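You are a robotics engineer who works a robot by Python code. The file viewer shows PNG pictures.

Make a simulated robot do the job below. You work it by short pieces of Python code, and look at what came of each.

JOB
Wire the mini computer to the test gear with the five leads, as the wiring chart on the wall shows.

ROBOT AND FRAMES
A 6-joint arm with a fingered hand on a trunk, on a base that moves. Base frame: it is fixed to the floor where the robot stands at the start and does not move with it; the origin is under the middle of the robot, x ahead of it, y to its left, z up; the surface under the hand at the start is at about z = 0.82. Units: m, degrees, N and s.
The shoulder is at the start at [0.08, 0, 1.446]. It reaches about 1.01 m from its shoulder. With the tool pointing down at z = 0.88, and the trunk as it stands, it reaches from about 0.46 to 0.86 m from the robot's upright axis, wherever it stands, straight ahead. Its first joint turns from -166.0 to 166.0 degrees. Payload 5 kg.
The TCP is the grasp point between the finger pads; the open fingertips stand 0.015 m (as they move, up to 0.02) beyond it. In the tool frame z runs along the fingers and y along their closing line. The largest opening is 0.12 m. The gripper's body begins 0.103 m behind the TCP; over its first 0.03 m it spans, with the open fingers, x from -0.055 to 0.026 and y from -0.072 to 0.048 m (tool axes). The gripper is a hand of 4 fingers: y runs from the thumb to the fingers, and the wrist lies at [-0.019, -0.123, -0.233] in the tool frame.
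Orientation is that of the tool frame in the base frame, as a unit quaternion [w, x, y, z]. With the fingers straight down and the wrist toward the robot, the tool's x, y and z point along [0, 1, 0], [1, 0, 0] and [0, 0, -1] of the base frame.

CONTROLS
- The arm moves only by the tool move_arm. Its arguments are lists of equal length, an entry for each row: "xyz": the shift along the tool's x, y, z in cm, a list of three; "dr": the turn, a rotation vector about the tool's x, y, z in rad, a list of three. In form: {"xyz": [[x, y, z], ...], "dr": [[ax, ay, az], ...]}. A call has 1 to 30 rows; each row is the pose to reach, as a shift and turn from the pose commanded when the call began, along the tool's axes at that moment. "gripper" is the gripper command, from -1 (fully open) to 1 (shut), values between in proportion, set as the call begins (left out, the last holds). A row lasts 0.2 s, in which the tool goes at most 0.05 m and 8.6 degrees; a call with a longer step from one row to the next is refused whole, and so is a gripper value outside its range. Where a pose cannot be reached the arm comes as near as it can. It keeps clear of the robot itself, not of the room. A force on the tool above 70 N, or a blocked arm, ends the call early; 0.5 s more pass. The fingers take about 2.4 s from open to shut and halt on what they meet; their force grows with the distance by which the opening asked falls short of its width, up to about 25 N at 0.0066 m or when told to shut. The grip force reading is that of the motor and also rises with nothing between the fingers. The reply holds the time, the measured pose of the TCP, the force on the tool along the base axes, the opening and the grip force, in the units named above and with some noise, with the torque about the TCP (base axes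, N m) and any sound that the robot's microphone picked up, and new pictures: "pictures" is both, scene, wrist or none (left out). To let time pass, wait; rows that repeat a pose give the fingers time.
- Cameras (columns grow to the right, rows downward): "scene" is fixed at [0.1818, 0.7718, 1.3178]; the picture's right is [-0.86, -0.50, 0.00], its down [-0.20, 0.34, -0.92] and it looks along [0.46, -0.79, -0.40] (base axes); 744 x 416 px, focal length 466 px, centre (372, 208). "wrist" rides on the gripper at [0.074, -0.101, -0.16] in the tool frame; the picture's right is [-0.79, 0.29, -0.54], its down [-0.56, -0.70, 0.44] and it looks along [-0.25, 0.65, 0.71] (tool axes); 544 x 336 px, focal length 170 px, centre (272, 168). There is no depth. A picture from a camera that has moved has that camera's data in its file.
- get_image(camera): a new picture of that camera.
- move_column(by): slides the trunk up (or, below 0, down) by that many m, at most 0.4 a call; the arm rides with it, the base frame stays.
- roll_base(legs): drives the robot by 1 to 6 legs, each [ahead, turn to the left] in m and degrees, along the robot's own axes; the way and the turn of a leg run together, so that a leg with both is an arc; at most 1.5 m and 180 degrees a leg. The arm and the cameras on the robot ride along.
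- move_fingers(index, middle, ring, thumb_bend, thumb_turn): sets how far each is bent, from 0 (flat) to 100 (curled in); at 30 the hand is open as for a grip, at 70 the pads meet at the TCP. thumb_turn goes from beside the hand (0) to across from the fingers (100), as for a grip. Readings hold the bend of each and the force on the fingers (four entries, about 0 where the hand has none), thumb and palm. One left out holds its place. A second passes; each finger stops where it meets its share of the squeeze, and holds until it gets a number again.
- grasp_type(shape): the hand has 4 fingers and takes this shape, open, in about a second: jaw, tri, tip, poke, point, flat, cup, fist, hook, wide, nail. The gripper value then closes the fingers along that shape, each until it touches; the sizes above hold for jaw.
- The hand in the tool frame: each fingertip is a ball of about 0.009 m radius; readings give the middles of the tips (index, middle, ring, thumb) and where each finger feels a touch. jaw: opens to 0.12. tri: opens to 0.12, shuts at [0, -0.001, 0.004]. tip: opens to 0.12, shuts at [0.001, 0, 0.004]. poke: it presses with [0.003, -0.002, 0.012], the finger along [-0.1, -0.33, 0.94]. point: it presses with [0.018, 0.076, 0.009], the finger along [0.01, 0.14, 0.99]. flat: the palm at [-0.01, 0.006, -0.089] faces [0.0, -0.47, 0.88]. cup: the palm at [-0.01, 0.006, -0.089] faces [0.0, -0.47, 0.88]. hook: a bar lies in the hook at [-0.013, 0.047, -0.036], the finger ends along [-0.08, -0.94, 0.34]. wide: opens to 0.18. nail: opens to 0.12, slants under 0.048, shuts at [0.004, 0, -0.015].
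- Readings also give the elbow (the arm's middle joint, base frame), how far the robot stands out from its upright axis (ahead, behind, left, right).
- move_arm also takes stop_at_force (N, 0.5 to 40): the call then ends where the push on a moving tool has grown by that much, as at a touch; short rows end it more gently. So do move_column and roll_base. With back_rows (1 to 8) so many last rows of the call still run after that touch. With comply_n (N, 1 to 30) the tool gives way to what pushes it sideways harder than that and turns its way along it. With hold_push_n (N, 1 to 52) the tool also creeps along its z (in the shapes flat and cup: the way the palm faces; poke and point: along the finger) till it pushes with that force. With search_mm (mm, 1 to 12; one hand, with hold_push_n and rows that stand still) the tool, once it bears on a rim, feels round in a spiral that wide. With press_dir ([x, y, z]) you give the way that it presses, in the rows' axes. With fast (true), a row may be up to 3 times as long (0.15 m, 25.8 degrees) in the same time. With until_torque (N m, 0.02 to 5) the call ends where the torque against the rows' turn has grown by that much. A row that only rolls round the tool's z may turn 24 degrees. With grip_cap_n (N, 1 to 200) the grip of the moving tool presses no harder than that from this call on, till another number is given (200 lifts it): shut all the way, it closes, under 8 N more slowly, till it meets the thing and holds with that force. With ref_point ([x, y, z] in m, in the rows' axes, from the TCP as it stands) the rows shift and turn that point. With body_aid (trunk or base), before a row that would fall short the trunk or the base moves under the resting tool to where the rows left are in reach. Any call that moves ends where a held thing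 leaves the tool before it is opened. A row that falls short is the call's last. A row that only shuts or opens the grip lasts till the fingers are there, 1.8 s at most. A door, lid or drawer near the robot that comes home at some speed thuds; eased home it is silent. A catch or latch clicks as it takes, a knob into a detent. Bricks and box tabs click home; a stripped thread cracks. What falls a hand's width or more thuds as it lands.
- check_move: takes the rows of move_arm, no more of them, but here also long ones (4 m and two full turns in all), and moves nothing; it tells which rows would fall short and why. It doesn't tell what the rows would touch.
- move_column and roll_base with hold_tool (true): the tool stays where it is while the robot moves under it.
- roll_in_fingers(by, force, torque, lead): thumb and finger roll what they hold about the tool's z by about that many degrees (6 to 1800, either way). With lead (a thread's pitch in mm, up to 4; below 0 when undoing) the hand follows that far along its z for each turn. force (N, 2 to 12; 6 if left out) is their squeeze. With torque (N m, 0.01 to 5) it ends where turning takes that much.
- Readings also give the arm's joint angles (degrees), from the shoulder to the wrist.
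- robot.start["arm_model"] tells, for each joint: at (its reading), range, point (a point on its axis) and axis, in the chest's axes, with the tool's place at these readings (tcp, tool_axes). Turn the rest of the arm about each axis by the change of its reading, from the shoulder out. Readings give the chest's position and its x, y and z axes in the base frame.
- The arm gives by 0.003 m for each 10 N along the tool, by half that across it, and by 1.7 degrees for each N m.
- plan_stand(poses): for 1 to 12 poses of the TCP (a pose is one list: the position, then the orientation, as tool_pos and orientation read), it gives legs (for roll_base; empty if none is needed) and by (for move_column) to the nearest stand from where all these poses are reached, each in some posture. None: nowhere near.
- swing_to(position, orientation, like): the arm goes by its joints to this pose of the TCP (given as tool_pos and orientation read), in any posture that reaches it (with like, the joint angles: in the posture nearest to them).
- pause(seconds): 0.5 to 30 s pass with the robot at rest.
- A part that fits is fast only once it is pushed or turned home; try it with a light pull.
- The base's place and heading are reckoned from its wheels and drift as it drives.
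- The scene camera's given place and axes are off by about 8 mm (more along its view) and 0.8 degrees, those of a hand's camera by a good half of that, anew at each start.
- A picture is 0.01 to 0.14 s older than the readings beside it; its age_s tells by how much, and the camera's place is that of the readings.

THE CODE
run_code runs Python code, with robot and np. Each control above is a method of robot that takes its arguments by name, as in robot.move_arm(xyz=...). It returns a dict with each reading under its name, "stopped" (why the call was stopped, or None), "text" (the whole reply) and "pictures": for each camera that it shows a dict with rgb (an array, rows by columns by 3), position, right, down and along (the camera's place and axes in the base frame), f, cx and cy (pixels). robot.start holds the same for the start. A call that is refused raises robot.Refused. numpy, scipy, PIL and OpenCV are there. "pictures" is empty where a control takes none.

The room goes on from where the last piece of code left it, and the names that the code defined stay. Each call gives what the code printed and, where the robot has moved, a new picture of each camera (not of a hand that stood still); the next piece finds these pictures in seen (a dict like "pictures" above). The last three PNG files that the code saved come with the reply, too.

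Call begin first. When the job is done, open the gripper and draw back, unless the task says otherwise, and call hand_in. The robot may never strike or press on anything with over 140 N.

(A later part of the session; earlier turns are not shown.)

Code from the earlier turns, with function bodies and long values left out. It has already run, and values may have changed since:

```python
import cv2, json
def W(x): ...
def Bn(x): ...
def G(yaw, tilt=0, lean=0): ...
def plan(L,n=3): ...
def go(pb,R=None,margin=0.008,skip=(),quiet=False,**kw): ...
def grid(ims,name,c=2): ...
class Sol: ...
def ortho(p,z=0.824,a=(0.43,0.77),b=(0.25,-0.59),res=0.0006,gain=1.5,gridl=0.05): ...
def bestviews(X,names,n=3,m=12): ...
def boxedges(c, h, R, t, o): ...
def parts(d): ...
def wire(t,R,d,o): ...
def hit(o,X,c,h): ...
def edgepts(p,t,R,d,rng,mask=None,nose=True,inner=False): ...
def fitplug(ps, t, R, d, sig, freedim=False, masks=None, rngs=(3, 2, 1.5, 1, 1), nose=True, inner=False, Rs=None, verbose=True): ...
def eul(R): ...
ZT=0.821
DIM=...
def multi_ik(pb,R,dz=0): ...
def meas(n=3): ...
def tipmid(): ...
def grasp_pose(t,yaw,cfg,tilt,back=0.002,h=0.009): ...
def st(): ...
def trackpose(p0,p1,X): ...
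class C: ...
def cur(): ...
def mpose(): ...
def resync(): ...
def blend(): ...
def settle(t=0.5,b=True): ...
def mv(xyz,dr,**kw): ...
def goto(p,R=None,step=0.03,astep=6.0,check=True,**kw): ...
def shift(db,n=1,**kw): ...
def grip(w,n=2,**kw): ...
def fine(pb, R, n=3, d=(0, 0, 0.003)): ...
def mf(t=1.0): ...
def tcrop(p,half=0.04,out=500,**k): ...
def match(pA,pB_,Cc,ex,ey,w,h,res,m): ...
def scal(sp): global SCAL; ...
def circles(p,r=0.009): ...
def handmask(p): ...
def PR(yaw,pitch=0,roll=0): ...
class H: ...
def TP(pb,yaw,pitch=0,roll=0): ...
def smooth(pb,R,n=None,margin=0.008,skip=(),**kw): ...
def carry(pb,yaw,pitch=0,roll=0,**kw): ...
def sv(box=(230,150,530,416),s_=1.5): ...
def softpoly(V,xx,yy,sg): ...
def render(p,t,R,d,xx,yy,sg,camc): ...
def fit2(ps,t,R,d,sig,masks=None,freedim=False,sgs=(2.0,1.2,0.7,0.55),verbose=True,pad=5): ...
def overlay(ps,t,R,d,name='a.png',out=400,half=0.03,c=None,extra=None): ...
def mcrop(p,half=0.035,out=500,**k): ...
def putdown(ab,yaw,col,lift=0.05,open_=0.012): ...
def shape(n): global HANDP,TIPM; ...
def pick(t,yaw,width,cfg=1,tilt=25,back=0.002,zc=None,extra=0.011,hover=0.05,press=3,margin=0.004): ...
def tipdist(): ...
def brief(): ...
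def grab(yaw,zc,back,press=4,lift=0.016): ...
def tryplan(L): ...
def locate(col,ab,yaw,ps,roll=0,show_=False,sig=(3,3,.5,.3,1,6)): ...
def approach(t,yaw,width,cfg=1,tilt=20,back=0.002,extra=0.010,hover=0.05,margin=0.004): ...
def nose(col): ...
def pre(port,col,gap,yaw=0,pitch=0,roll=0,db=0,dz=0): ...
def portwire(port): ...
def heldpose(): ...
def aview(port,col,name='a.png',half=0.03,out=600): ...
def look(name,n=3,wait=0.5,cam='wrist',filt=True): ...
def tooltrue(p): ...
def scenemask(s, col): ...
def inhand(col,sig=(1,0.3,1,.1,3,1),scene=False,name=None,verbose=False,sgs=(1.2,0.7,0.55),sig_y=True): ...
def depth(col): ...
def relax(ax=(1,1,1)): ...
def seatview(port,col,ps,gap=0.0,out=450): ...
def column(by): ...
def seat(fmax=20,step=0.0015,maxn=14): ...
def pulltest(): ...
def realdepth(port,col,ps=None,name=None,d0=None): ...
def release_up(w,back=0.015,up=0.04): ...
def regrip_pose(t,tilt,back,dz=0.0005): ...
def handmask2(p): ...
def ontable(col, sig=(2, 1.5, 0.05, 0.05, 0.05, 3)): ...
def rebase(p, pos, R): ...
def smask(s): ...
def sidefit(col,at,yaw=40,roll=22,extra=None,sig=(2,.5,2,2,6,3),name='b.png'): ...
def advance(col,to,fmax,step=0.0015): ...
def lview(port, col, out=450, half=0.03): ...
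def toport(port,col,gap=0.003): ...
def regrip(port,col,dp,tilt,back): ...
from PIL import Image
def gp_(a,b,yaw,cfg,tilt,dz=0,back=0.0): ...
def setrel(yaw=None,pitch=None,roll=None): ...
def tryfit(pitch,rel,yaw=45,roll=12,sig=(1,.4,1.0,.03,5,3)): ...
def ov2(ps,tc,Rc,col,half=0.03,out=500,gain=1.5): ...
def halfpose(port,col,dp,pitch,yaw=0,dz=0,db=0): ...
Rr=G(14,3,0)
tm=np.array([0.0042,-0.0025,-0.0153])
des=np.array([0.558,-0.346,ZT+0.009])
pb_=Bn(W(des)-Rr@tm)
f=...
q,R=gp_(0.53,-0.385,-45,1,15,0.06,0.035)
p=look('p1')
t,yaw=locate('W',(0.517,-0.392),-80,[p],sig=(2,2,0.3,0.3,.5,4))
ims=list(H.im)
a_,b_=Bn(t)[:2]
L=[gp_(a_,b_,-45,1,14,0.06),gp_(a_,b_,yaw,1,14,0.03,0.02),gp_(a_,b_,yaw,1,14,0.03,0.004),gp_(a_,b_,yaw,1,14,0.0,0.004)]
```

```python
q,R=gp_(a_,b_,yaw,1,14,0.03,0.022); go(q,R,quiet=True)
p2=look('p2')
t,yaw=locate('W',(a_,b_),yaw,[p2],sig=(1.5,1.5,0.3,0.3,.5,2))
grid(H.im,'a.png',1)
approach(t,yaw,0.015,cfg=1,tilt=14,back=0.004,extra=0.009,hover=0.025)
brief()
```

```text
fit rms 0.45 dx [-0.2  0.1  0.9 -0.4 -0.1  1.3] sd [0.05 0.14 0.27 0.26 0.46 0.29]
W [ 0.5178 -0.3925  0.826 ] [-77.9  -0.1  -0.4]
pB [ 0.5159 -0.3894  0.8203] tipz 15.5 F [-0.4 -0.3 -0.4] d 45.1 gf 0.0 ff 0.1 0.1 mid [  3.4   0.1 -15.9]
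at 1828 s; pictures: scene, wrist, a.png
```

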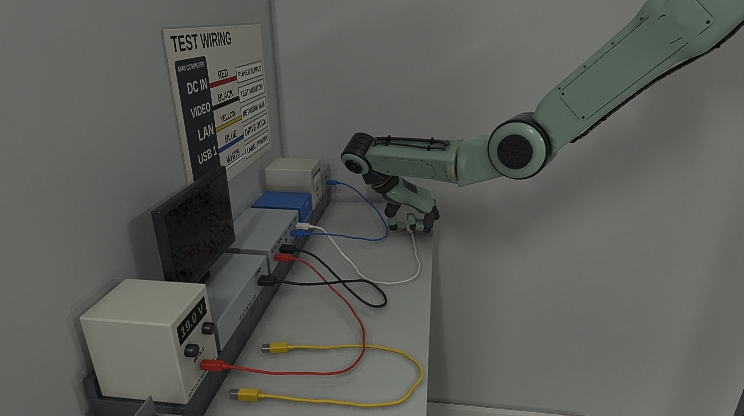

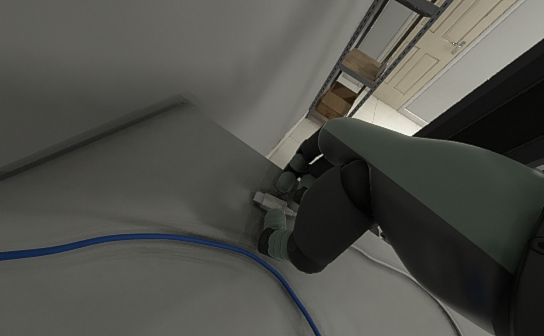

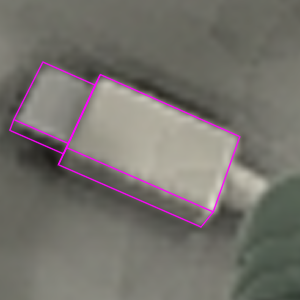

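```python
r=grab(yaw,0.8248,0.004,press=4)
grip(0,2,grip_cap_n=200)
shift((0,0,0.012),3)
brief()
print(H.off*1000, Bn(heldpose()[0]), eul(heldpose()[1]))
if tipdist()>0.027 or tipdist()>27:
    carry((0.55,-0.385,0.875),-45,margin=0.004)
    carry((0.62,-0.36,0.905),-10,margin=0.004)
    carry((0.685,-0.33,0.91),0,margin=0.004); settle()
    pw2=look('q',3); ps2=look('ts',8,cam='scene')
    pos2,Rt2=pw2['tool']
    tc=pos2+Rt2@H.off; Rc=Rt2@H.Rrel.T
    grid(ov2([pw2,ps2],tc,Rc,'W',half=0.03,out=520),'b.png',2); brief()
```

```text
touch
pB [ 0.5138 -0.3892  0.814 ] tipz 9.5 F [ 0.3 -0.6  0.9] d 43.8 gf 0.1 ff 0.1 0.8 mid [  3.4  -0.6 -16.1]
pB [ 0.515  -0.3882  0.8133] tipz 9.5 F [-0.3 -0.   4.2] d 31.8 gf 5.1 ff 6.2 5.7 mid [  4.1  -2.  -16.7]
pB [ 0.515  -0.3882  0.8133] tipz 9.5 F [-0.7 -0.2  4.5] d 30.8 gf 10.1 ff 9.9 8.7 mid [  4.7  -1.6 -16.6]
pB [ 0.5145 -0.3885  0.8271] tipz 22.8 F [ 0.  -0.3 -0.3] d 32.2 gf 9.6 ff 7.0 7.3 mid [  4.8  -2.3 -16. ]
pB [ 0.5145 -0.3885  0.8391] tipz 34.1 F [-0.   0.2 -0.1] d 30.6 gf 24.9 ff 21.3 21.6 mid [  3.6  -2.2 -15.5]
[  7.2124  -1.6073 -10.0705] [ 0.517  -0.3926  0.8506] [-77.8742   0.1144   0.0351]
pB [ 0.6816 -0.3321  0.8975] tipz 91.8 F [0.3 0.5 0.1] d 30.0 gf 24.9 ff 21.3 21.7 mid [  4.2  -1.9 -14.7]
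at 1849 s; pictures: scene, wrist, b.png
```

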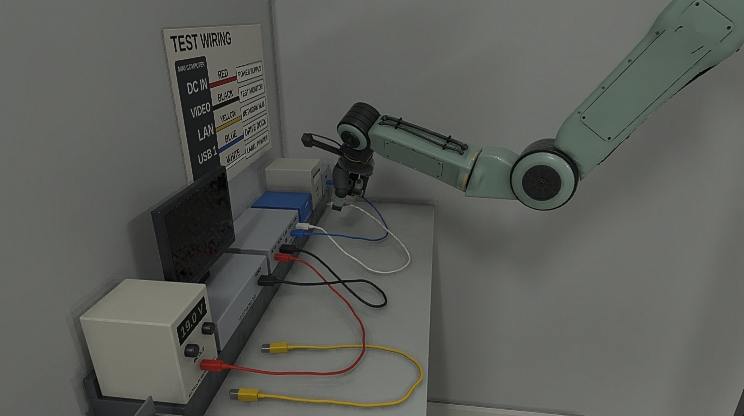

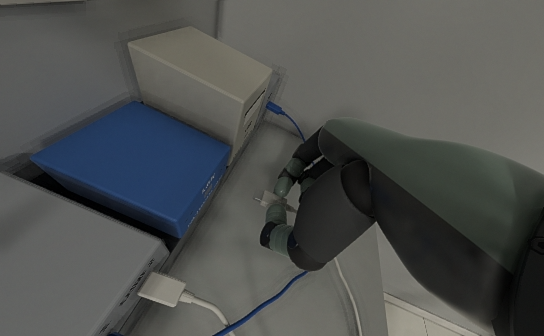

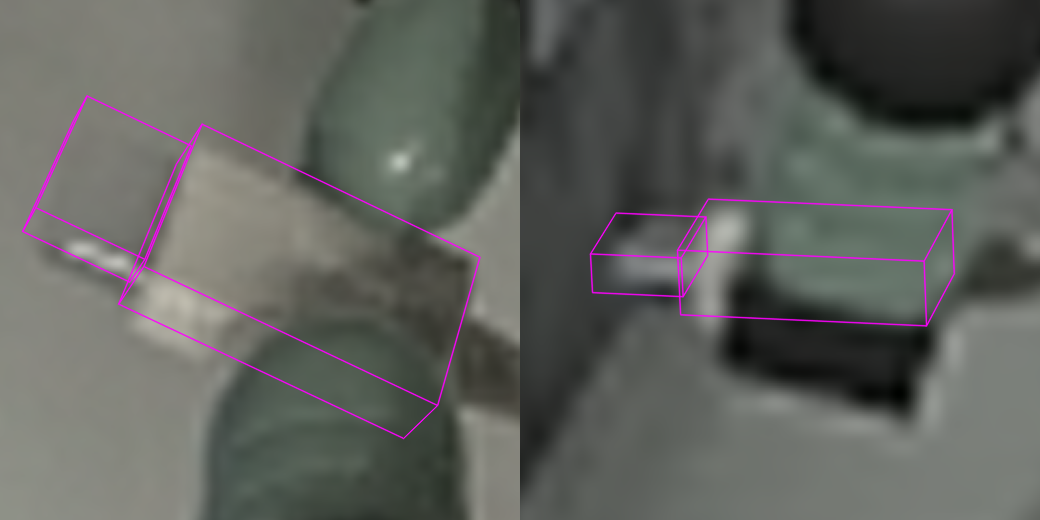

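```python
ims=[]
for dd,pt,yw in [((-0.0012,0.0008,-0.0003),5,-0.5),((-0.0014,0.0013,-0.0003),2.5,0.5)]:
    t2=tc+Rc@np.array(dd); R2=PR(yw,-pt,0)
    ims+=ov2([pw2,ps2],t2,R2,'W',half=0.028,out=520,gain=1.9)
grid(ims,'b.png',2)
```

```text
at 1849 s; pictures: b.png
```

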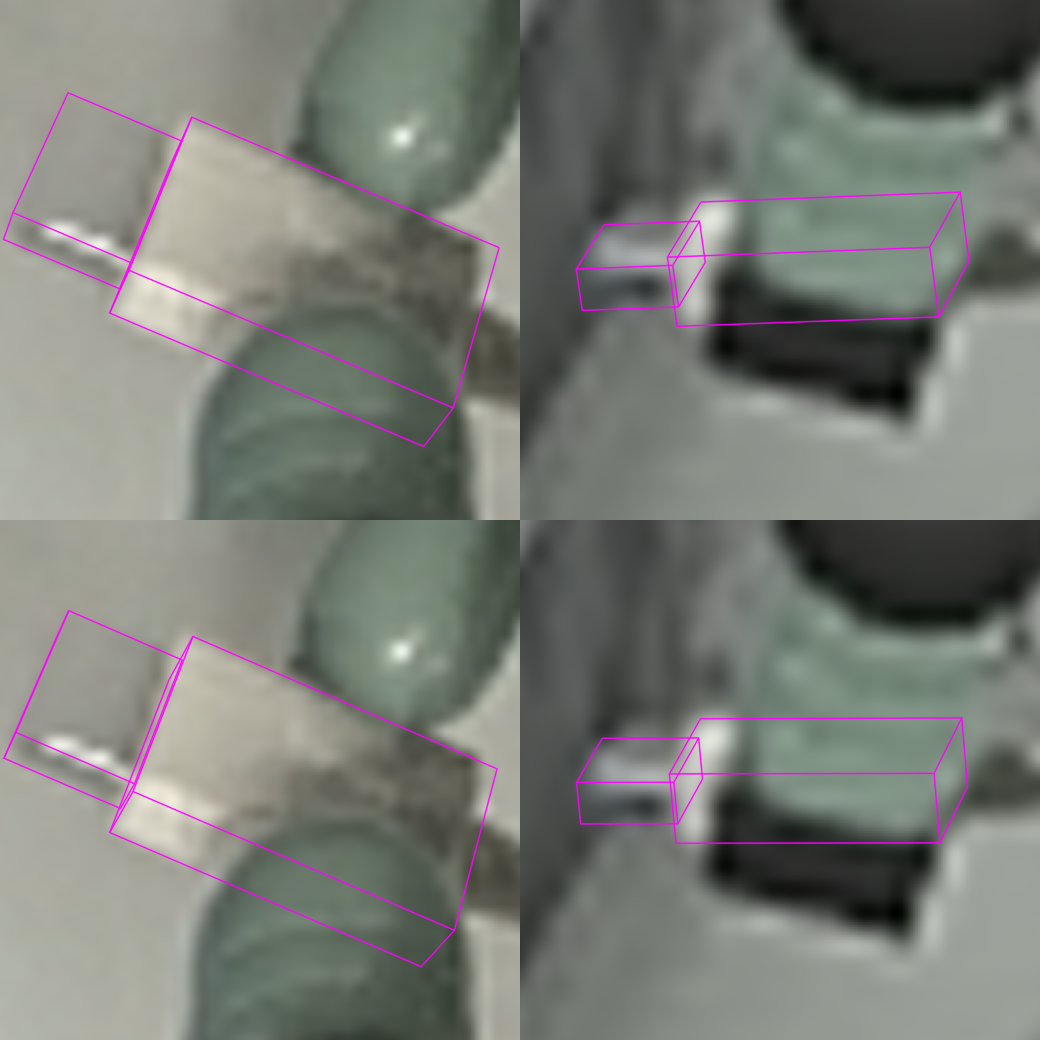

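```python
t2=tc+Rc@np.array((-0.0013,0.0012,-0.0003)); R2=PR(0.3,-3,0)
H.off=Rt2.T@(t2-pos2); H.Rrel=R2.T@Rt2; H.ref=pw2
plan([pre('prn','W',0.03),pre('prn','W',-0.012)],6)
p_,R_=pre('prn','W',0.03); smooth(p_,R_,margin=0.004)
ims=toport('prn','W')
grid(ims,'a.png',len(ims))
```

```text
[ 0.697 -0.422  0.884] [  4.  34.   0.  63. -28. -68.  74.] err 0.0 [(0.048, 'index', 'low'), (0.048, 'index', 'prn'), (0.048, 'tips', 'low'), (0.048, 'tips', 'prn'), (0.049, 'index', 'dock'), (0.049, 'thumb', 'low')]
[ 0.739 -0.422  0.884] [  3.  41.   0.  49. -31. -63.  79.] err 0.0 [(0.006, 'index', 'low'), (0.006, 'index', 'prn'), (0.006, 'tips', 'low'), (0.006, 'tips', 'prn'), (0.007, 'thumb', 'low'), (0.007, 'thumb', 'prn')]
pB [ 0.7256 -0.4217  0.8844] tipz 79.2 F [-0.8  0.3 -0.5] d 28.1 gf 25.7 ff 21.2 21.9 mid [  4.5  -2.4 -15.2]
at 1859 s; pictures: scene, wrist, a.png
```

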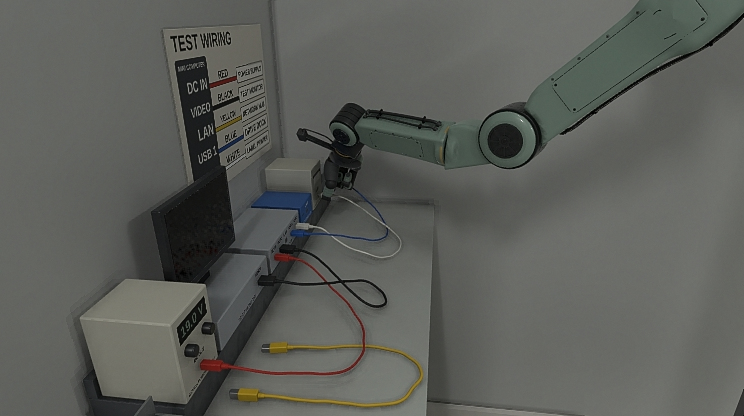

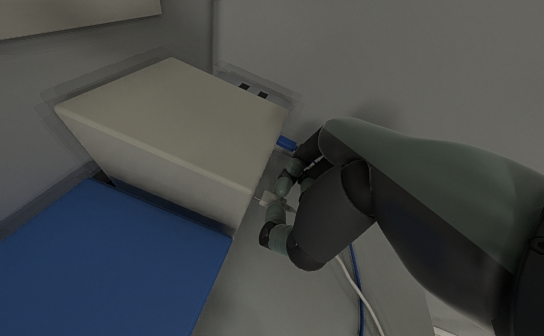

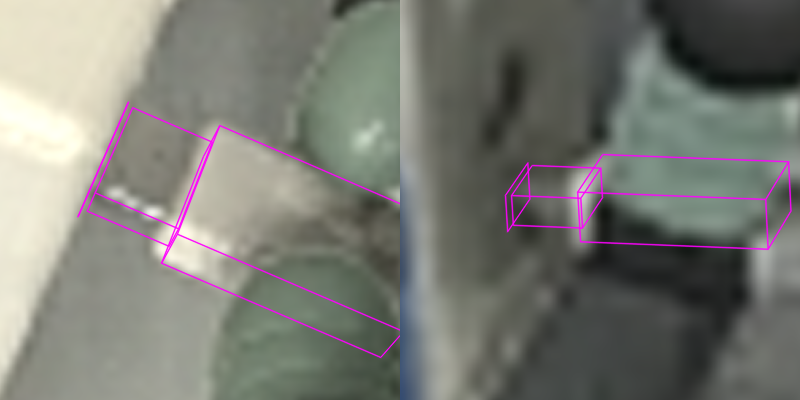

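```python
shift((-0.025,0,0),4); settle()
pw3=look('q',3); ps3=look('ts',8,cam='scene')
pos3,Rt3=pw3['tool']
tc=pos3+Rt3@H.off; Rc=Rt3@H.Rrel.T
print(eul(Rc)); brief()
ims=ov2([pw3,ps3],tc,Rc,'W',half=0.028,out=520,gain=1.9)
t2=tc+Rc@np.array((0.001,-0.0008,0.0002)); R2=Rc
ims+=ov2([pw3,ps3],t2,R2,'W',half=0.028,out=520,gain=1.9)
grid(ims,'b.png',2)
```

```text
[-0.0666 -0.0259 -0.0416]
pB [ 0.7007 -0.4219  0.8844] tipz 79.2 F [-0.3  0.1 -0. ] d 28.1 gf 25.1 ff 21.5 21.8 mid [  4.5  -2.4 -15.2]
at 1862 s; pictures: scene, wrist, b.png
```

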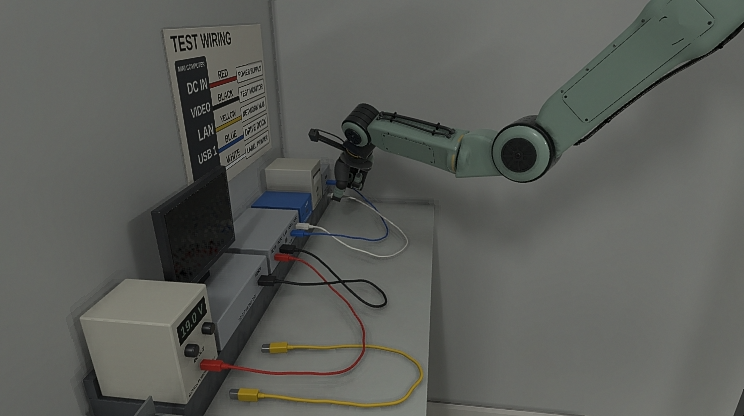

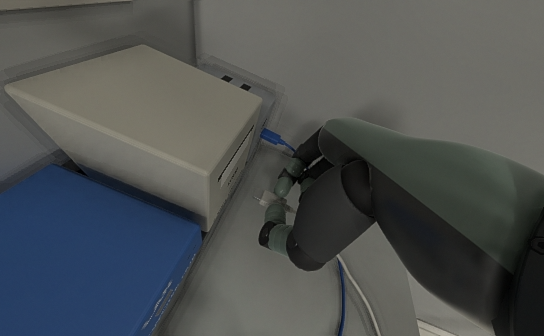

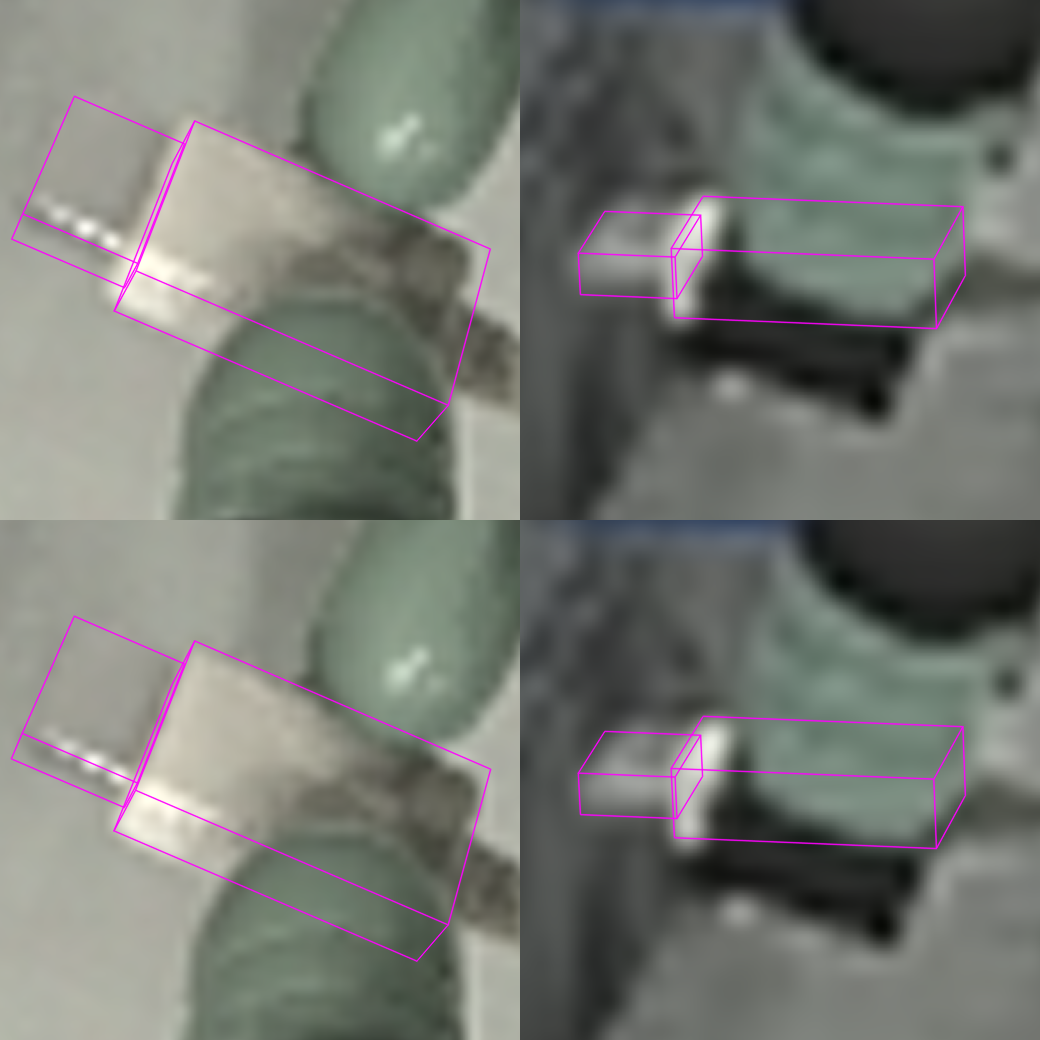

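```python
H.off=Rt3.T@(t2-pos3); H.Rrel=R2.T@Rt3; H.ref=pw3
ims=toport('prn','W')
advance('W',5,4.5)
ims+=lview('prn','W',out=400)
grid(ims,'lv.png',2)
print(mf())
```

```text
pB [ 0.7246 -0.4209  0.8842] tipz 79.0 F [-0.1  0.7 -1.3] d 28.1 gf 25.2 ff 21.4 21.7 mid [  4.5  -2.4 -15.2]
[(0.9, (-0.2, -0.0, -0.2)), (2.4, (-2.3, -0.3, -0.8)), (3.9, (-3.3, -0.8, -0.7)), (5.4, (-5.2, -0.7, -0.7))]
hand says depth 3.6
[-4.9074 -0.4015 -0.4   ]
at 1874 s; pictures: scene, wrist, lv.png
```

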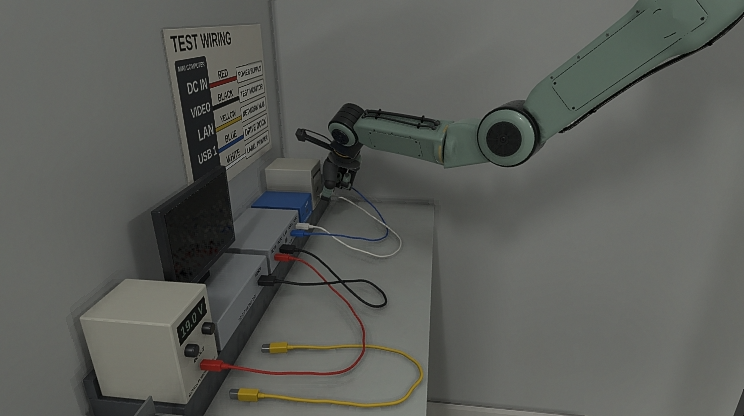

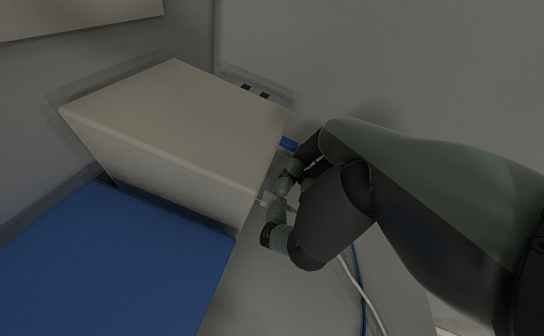

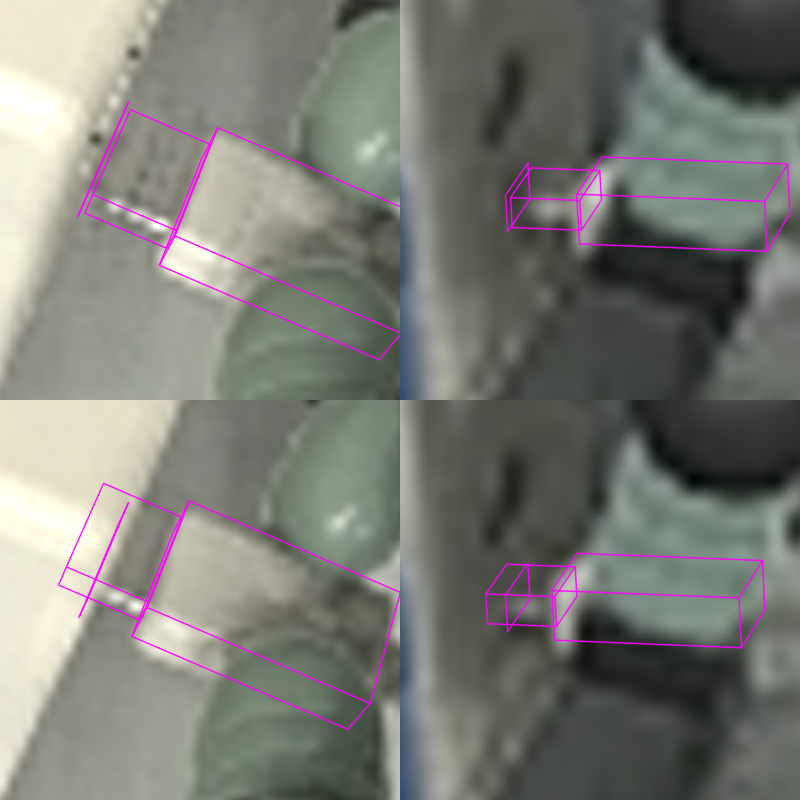

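```python
r=seat(20)
print(r, depth('W'))
if r:
    pulltest()
ims=lview('prn','W')
grid(ims,'lv.png',len(ims))
print(mf()); brief()
```

```text
[(-5.9, -0.9, -0.4), (-7.5, -1.7, -0.8), (-8.8, -2.3, -0.4), (-9.9, -1.7, 0.3), (-9.4, -0.7, 0.9), (-11.1, -0.9, 0.6), (-11.9, -0.1, 0.7), 'SOUND', (-11.0, 2.2, 1.1), (-12.4, 2.0, 0.8)]
True 18.923441456263234
pull [ 2.9  0.2 -0.2] moved [-0.1 -0.1  0.2]
hand says depth 11.8
[ 0.2518 -0.7919  0.11  ]
pB [ 0.7375 -0.421   0.885 ] tipz 79.7 F [ 0.3 -0.8  0.1] d 29.8 gf 24.8 ff 22.3 21.6 mid [  3.9  -2.7 -15.2]
at 1897 s; pictures: scene, wrist, lv.png
```

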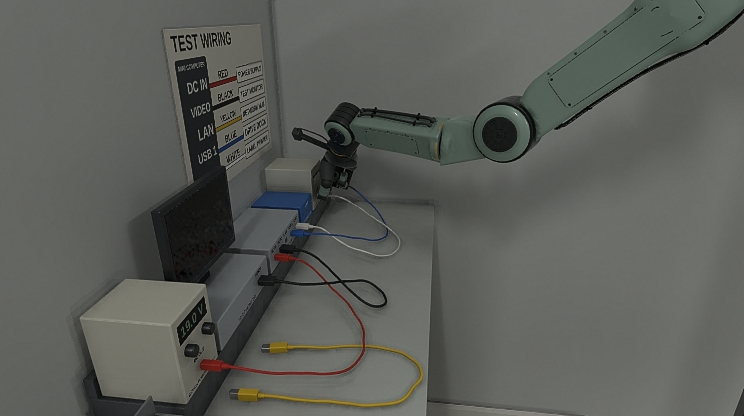

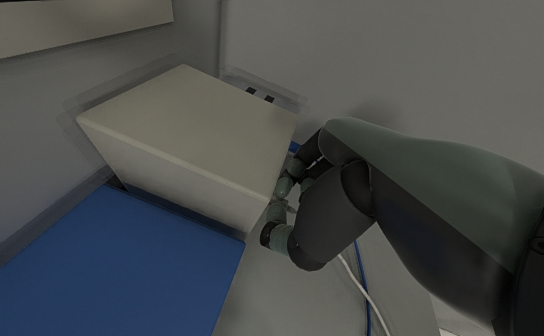

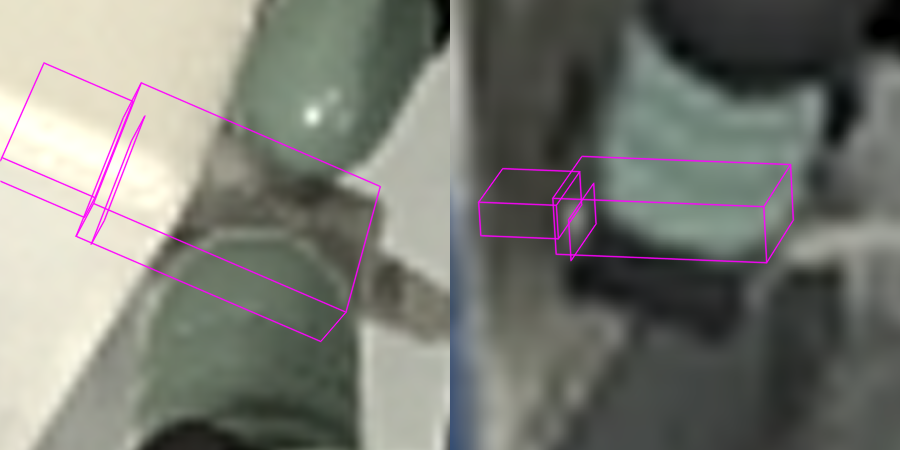

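```python
grip(0.023,3)
resync()
print(mf())
shift((-0.004,0.0,0.015),3)
print(mf())
shift((-0.04,0.0,0.03),4)
print(mf())
p=look('s1'); s=look('s2',5,cam='scene')
ims=seatview('prn','W',[p,s])
go((0.665,-0.25,0.95),G(0,20,0),quiet=True)
p=look('s1'); s=look('s2',5,cam='scene')
ims+=seatview('u2','W',[p,s])
grid(ims,'a.png',2)
```

```text
[-0.0936 -0.2318 -0.38  ]
[ 0.3973 -0.031   0.1   ]
[-0.0756  0.1599  0.04  ]
at 1908 s; pictures: scene, wrist, a.png
```

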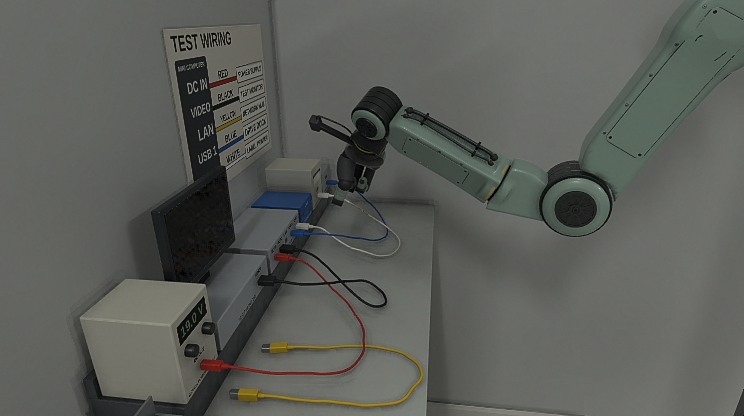

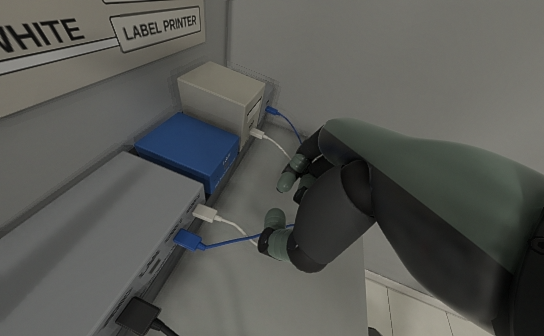

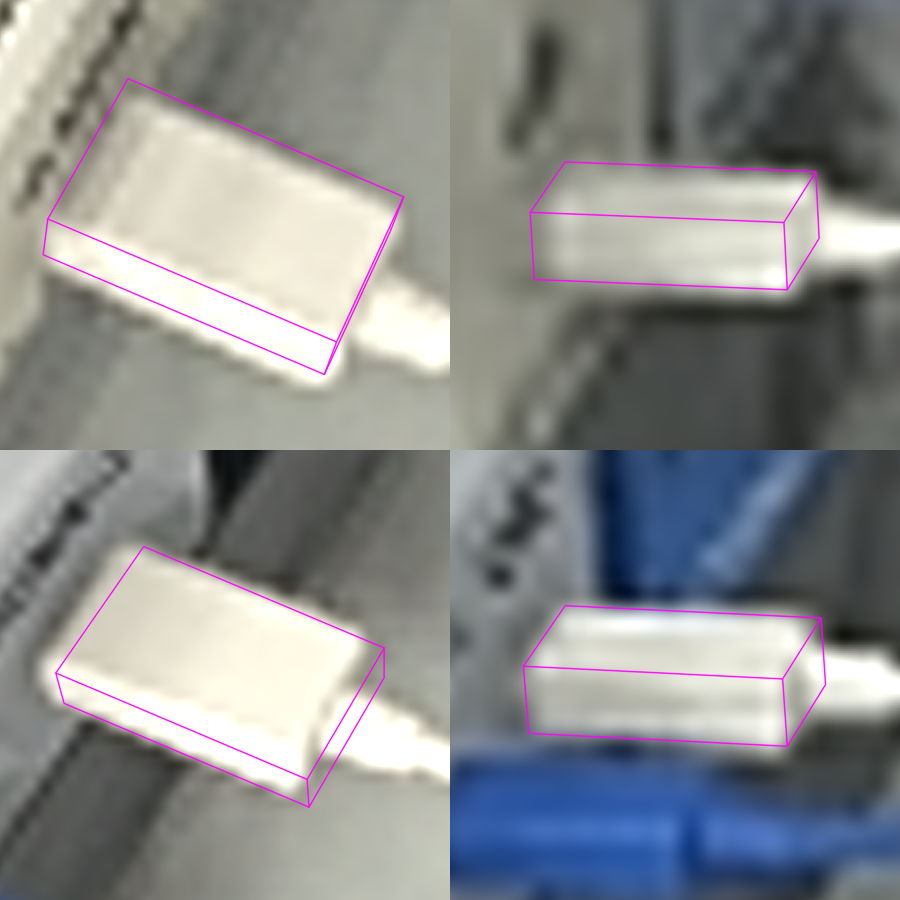

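```python
go((0.62,-0.15,1.0),G(0,22,0),quiet=True)
go((0.60,0.02,1.0),G(0,22,0),quiet=True)
p=look('p1')
o1=ortho(p,ZT+0.005,(0.44,0.78),(0.27,-0.25),0.0006)
go((0.62,0.15,0.98),G(0,22,0),quiet=True)
p2=look('p2')
o2=ortho(p2,ZT+0.005,(0.44,0.78),(0.27,-0.25),0.0006)
Image.fromarray(np.vstack([o1,o2])).save('o.png')
```

```text
resync [0.0047 0.0012 0.0013]
at 1913 s; pictures: scene, wrist, o.png
```

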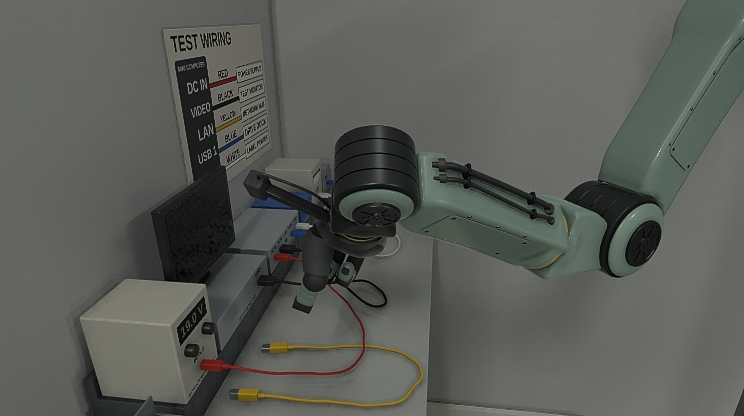

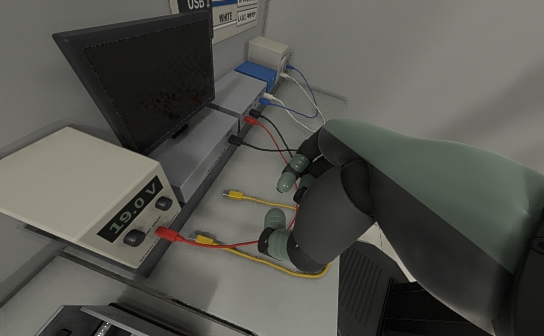

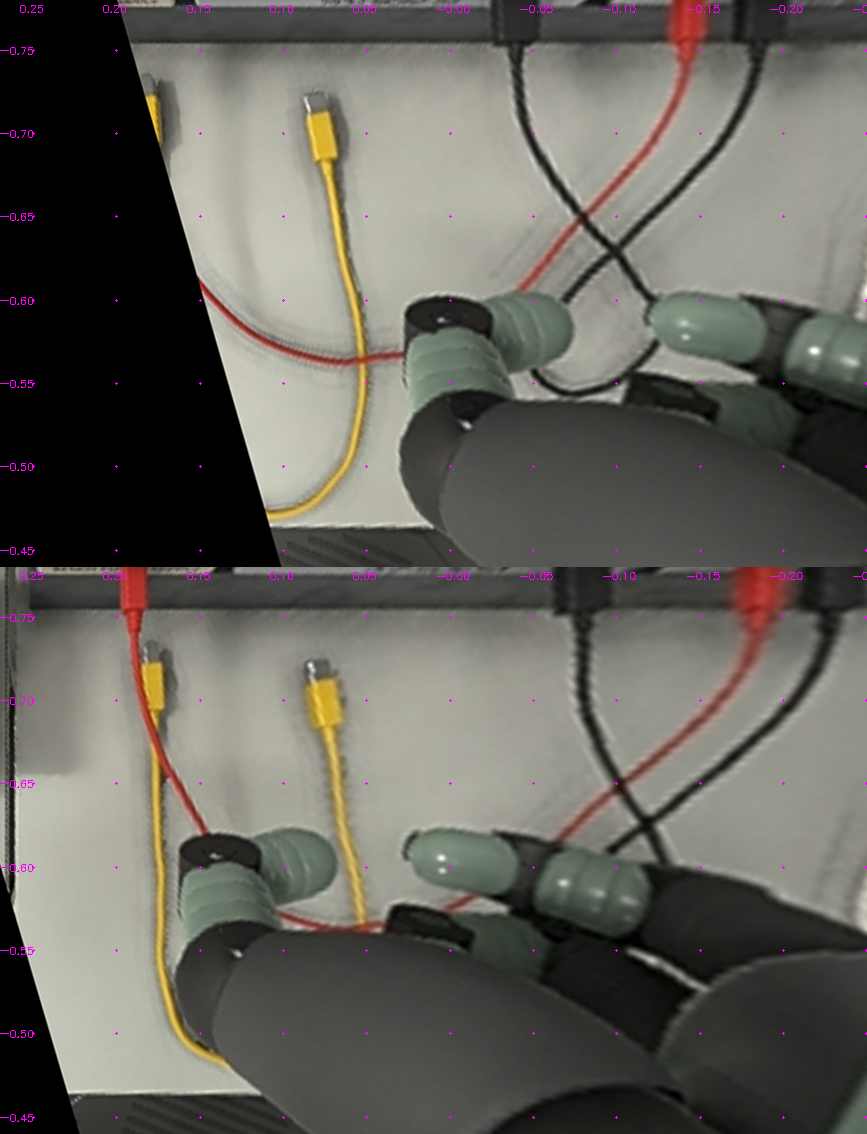

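```python
grip(0.023,2)
q,R=gp_(0.70,0.078,8,1,21,0.05,0.02); go(q,R,quiet=True)
p3=look('p3')
t,yaw=locate('Y',(0.70,0.077),8,[p3,p],sig=(2,2,0.3,0.3,.5,4))
grid(H.im,'a.png',2)
plan([grasp_pose(t,yaw,1,20,0.004)],6)
```

```text
fit rms 0.5 dx [-2.1  0.8 -1.1 -0.6 -0.   2.9] sd [0.05 0.07 0.16 0.27 0.41 0.21]
Y [0.6978 0.0775 0.8256] [10.9 -0.  -0.6]
[0.696 0.076 0.814] [-44.  24.   0.  67. -41. -82. 111.] err 0.0 [(-0.001, 'tips', 'table'), (0.002, 'index', 'table'), (0.003, 'thumb', 'table'), (0.013, 'curled', 'table'), (0.036, 'cam', 'psu'), (0.038, 'cam', 'knobR')]
at 1916 s; pictures: scene, wrist, a.png
```

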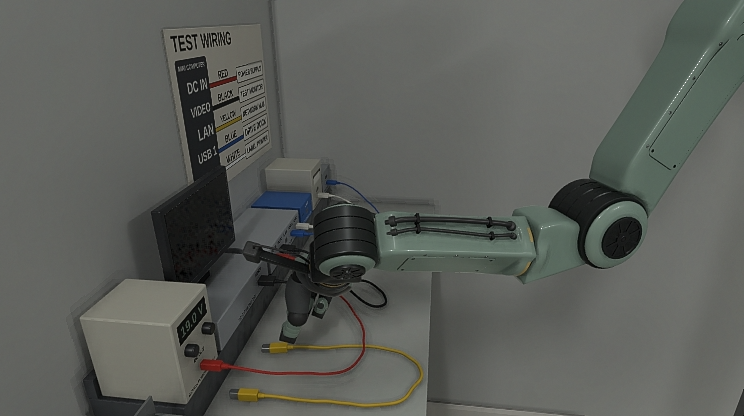

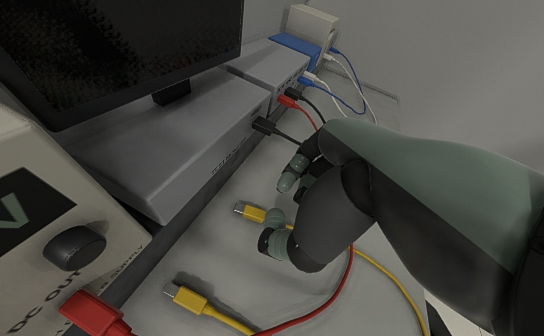

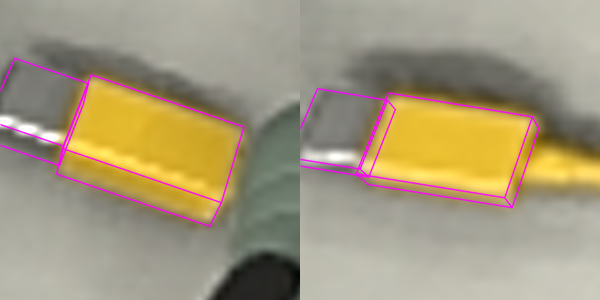

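```python
approach(t,yaw,0.0137,cfg=1,tilt=20,back=0.004,extra=0.009,hover=0.03)
brief()
r=grab(yaw,0.8265,0.004,press=4)
grip(0,2,grip_cap_n=200)
shift((0,0,0.015),3)
brief()
inhand('Y',sig=(1.5,.5,1,.03,3,1))
grid(H.im,'a.png',len(H.im))
print(H.off*1000, Bn(heldpose()[0]), eul(heldpose()[1]))
```

```text
pB [0.696  0.0762 0.8205] tipz 15.4 F [-0.   0.2 -0.4] d 43.4 gf 0.0 ff 0.1 0.0 mid [  3.4  -0.4 -15.6]
no touch
pB [0.696  0.0762 0.8115] tipz 6.5 F [-1.2  0.4  1.3] d 43.4 gf 0.0 ff 0.1 1.4 mid [  3.2  -0.3 -15.9]
pB [0.6956 0.0777 0.8137] tipz 9.3 F [-0.1  0.   4.1] d 28.9 gf 4.8 ff 4.2 6.1 mid [  4.2  -2.3 -16.1]
pB [0.6956 0.0777 0.8137] tipz 9.3 F [ 0.1 -0.1  3.5] d 28.9 gf 10.1 ff 9.1 9.8 mid [  4.2  -2.3 -16.1]
pB [0.6957 0.0767 0.829 ] tipz 24.3 F [-0.4 -0.1  0. ] d 29.0 gf 5.2 ff 4.2 4.1 mid [  4.   -2.3 -15.8]
pB [0.6957 0.0767 0.844 ] tipz 39.6 F [-0.3  0.3 -0.4] d 28.7 gf 10.9 ff 10.5 10.5 mid [  4.1  -1.9 -16.2]
held: off [  5.4  -2.  -10. ] rel tips [ 3.6  0.2 -5.1] ypr [10.3  3.4  0. ] nose [722.6  84.2 852. ] d 28.7 gf 11.7
[  5.437   -2.0093 -10.0143] [0.6966 0.0794 0.8536] [10.2915  3.4096  0.0039]
at 1931 s; pictures: scene, wrist, a.png
```

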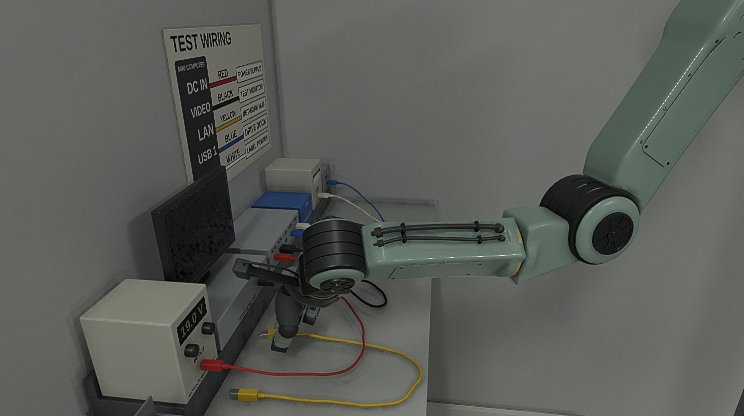

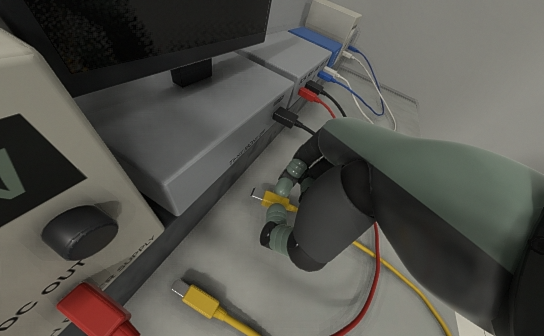

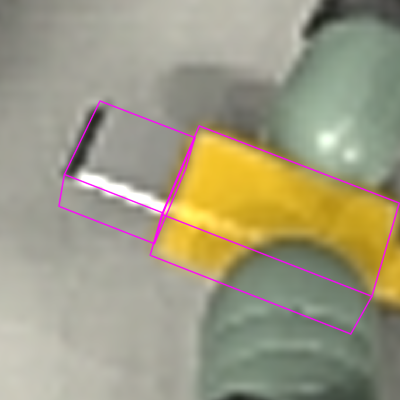

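```python
carry((0.69,0.07,0.93),8,margin=0.004); print(mf())
carry((0.675,0.0,0.955),10,margin=0.004); print(mf())
carry((0.67,-0.07,0.955),15,margin=0.004); print(mf()); brief()
```

```text
[-0.1778  0.1473 -0.25  ]
[-0.0107  0.1337 -0.21  ]
[-0.1865  0.3126 -0.16  ]
pB [ 0.6695 -0.0722  0.9437] tipz 139.0 F [-0.2  0.3 -0.2] d 29.5 gf 10.9 ff 10.2 10.4 mid [  4.   -2.3 -16.1]
at 1941 s; pictures: scene, wrist
```

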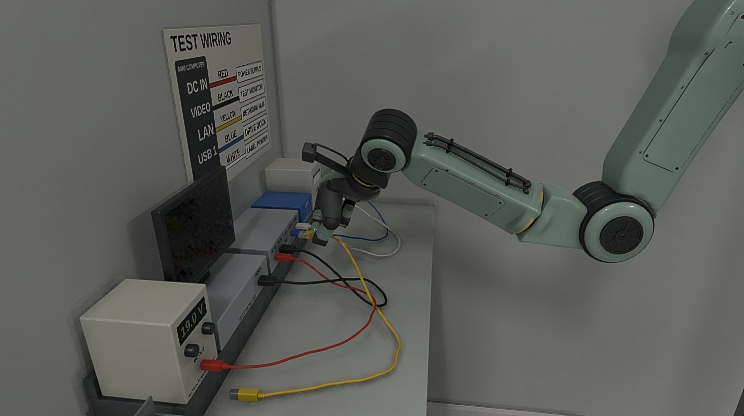

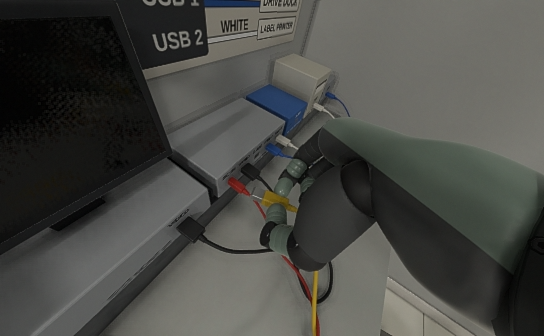

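```python
ims=[]
for b in (-0.11,-0.15,-0.19,-0.23):
    carry((0.69,b,0.95),15,margin=0.004); f=mf(); print(b,f)
    s=look('ts',1,cam='scene'); ims.append(cv2.resize(np.asarray(s['rgb'])[170:416,190:450],None,fx=1.8,fy=1.8))
    if np.linalg.norm(f)>1.5: break
Image.fromarray(np.clip(np.vstack([np.hstack(ims[:2]),np.hstack(ims[2:4])] if len(ims)==4 else [np.hstack(ims)])*1.4,0,255).astype(np.uint8)).save('a.png')
```

```text
-0.11 [0.0098 0.1578 0.05  ]
-0.15 [ 0.084   0.1279 -0.38  ]
-0.19 [ 0.081  -0.2268 -0.25  ]
-0.23 [ 0.4574  0.1712 -0.1   ]
at 1955 s; pictures: scene, wrist, a.png
```

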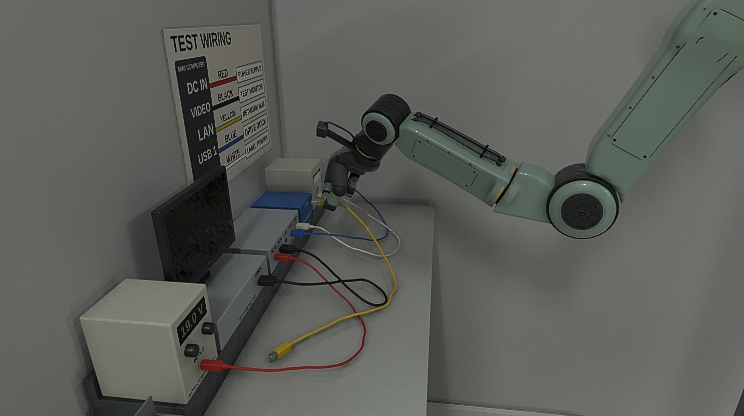

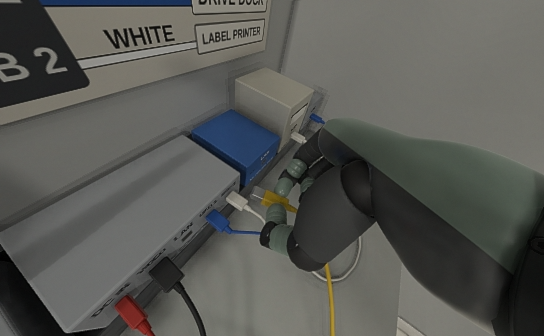

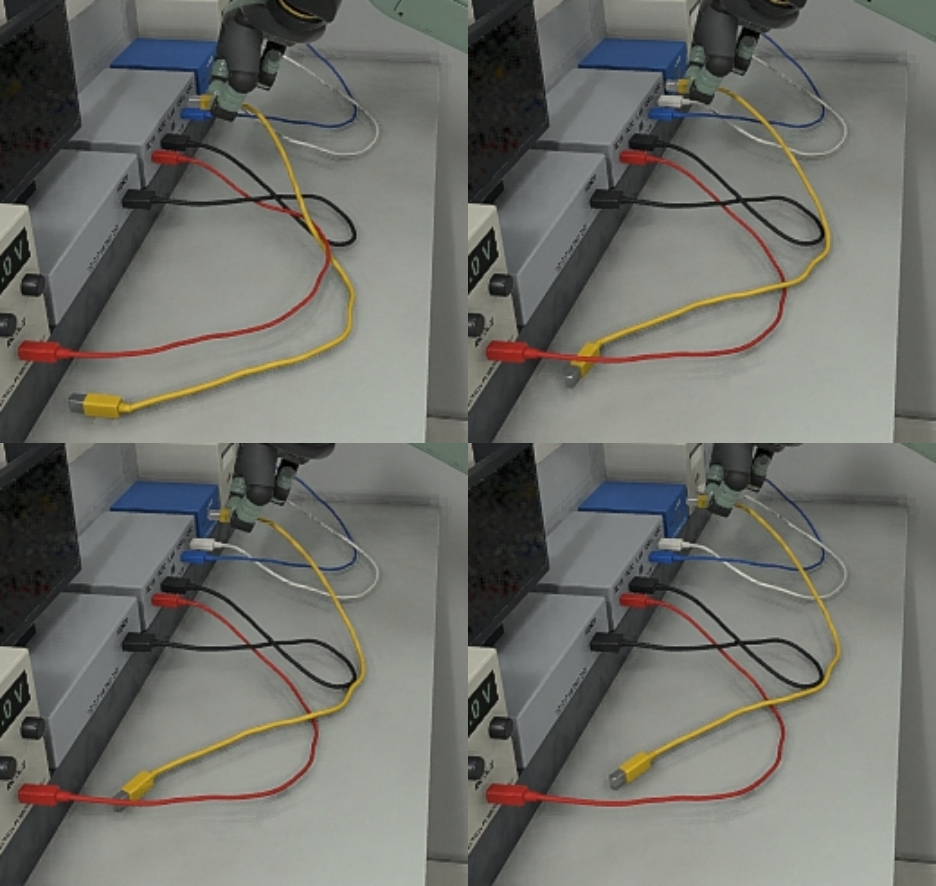

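```python
r=sidefit('Y',(0.69,-0.24,0.945),yaw=40,roll=12,sig=(1,.4,1.5,.03,5,2))
print(H.off*1000, DIM['Y'])
```

```text
side: d ypr [ 1.8 -9.8 -0.2] rel tips [ 4.4 -0.  -4.4] d 28.4 gf 10.7
[  7.3217  -2.9089 -10.1307] [27, 13.7, 10.7, 13, 11.7, 8]
at 1959 s; pictures: scene, wrist, b.png
```

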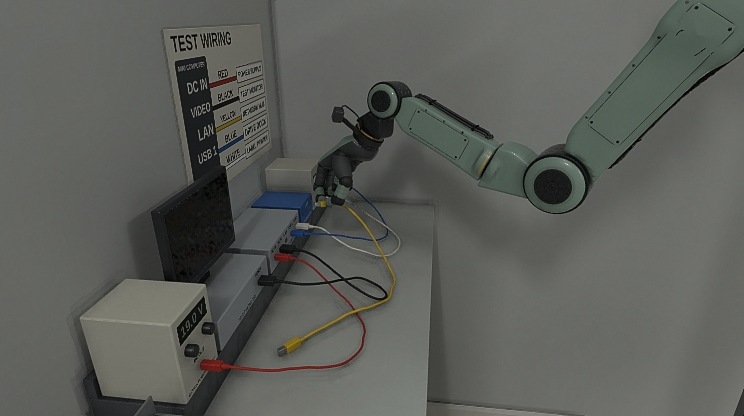

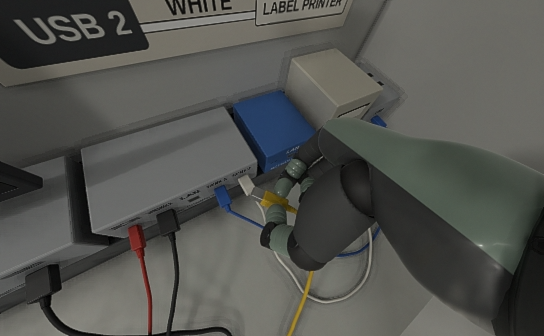

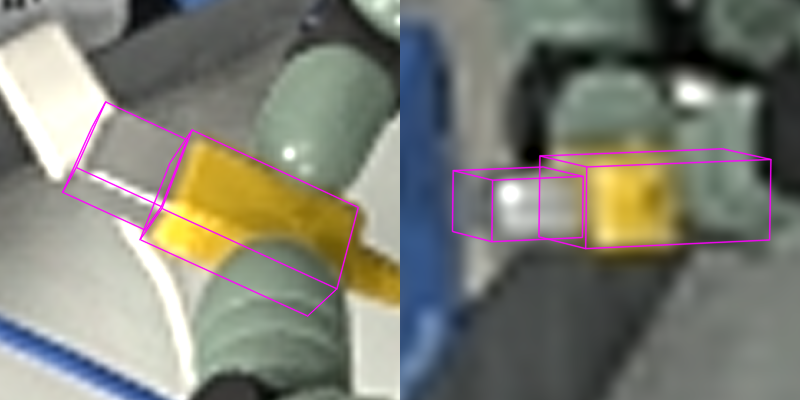

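```python
carry((0.69,-0.30,0.93),5,margin=0.004)
p_,R_=pre('hub','Y',0.025); smooth(p_,R_,margin=0.004); settle()
pw3=look('q',3); ps3=look('ts',8,cam='scene')
pos3,Rt3=pw3['tool']
tc=pos3+Rt3@H.off; Rc=Rt3@H.Rrel.T
print(eul(Rc)); brief()
ims=ov2([pw3,ps3],tc,Rc,'Y',half=0.03,out=500,gain=1.7)
t2,R2,d=fit2([pw3,ps3],tc,Rc,DIM['Y'],(1,.5,.7,.03,3,1),[handmask2(pw3),smask(ps3)],sgs=(1.2,1,0.7,0.55))
print(Rc.T@(t2-tc)*1000,eul(R2))
ims+=ov2([pw3,ps3],t2,R2,'Y',half=0.03,out=500,gain=1.7)
grid(ims,'b.png',2)
plan([pre('hub','Y',-0.008)],6)
```

```text
[ 0.3267  0.2863 -0.1936]
pB [ 0.6978 -0.3182  0.8837] tipz 78.7 F [-0.1  0.1 -0. ] d 27.8 gf 11.0 ff 10.6 10.7 mid [  4.6  -2.9 -15.4]
fit rms 0.62 dx [-0.4 -1.7 -1.7  0.  -3.5  3.3] sd [0.05 0.17 0.26 0.03 0.51 0.35]
[-0.383  -1.6775 -1.71  ] [ 3.6655 -3.1743 -0.2762]
[ 0.729 -0.319  0.884] [ -6.  35.   0.  62. -33. -76.  82.] err 0.0 [(0.014, 'thumb', 'low'), (0.014, 'tips', 'low'), (0.015, 'index', 'low'), (0.017, 'index', 'prn'), (0.025, 'tips', 'rail'), (0.028, 'index', 'rail')]
at 1966 s; pictures: scene, wrist, b.png
```

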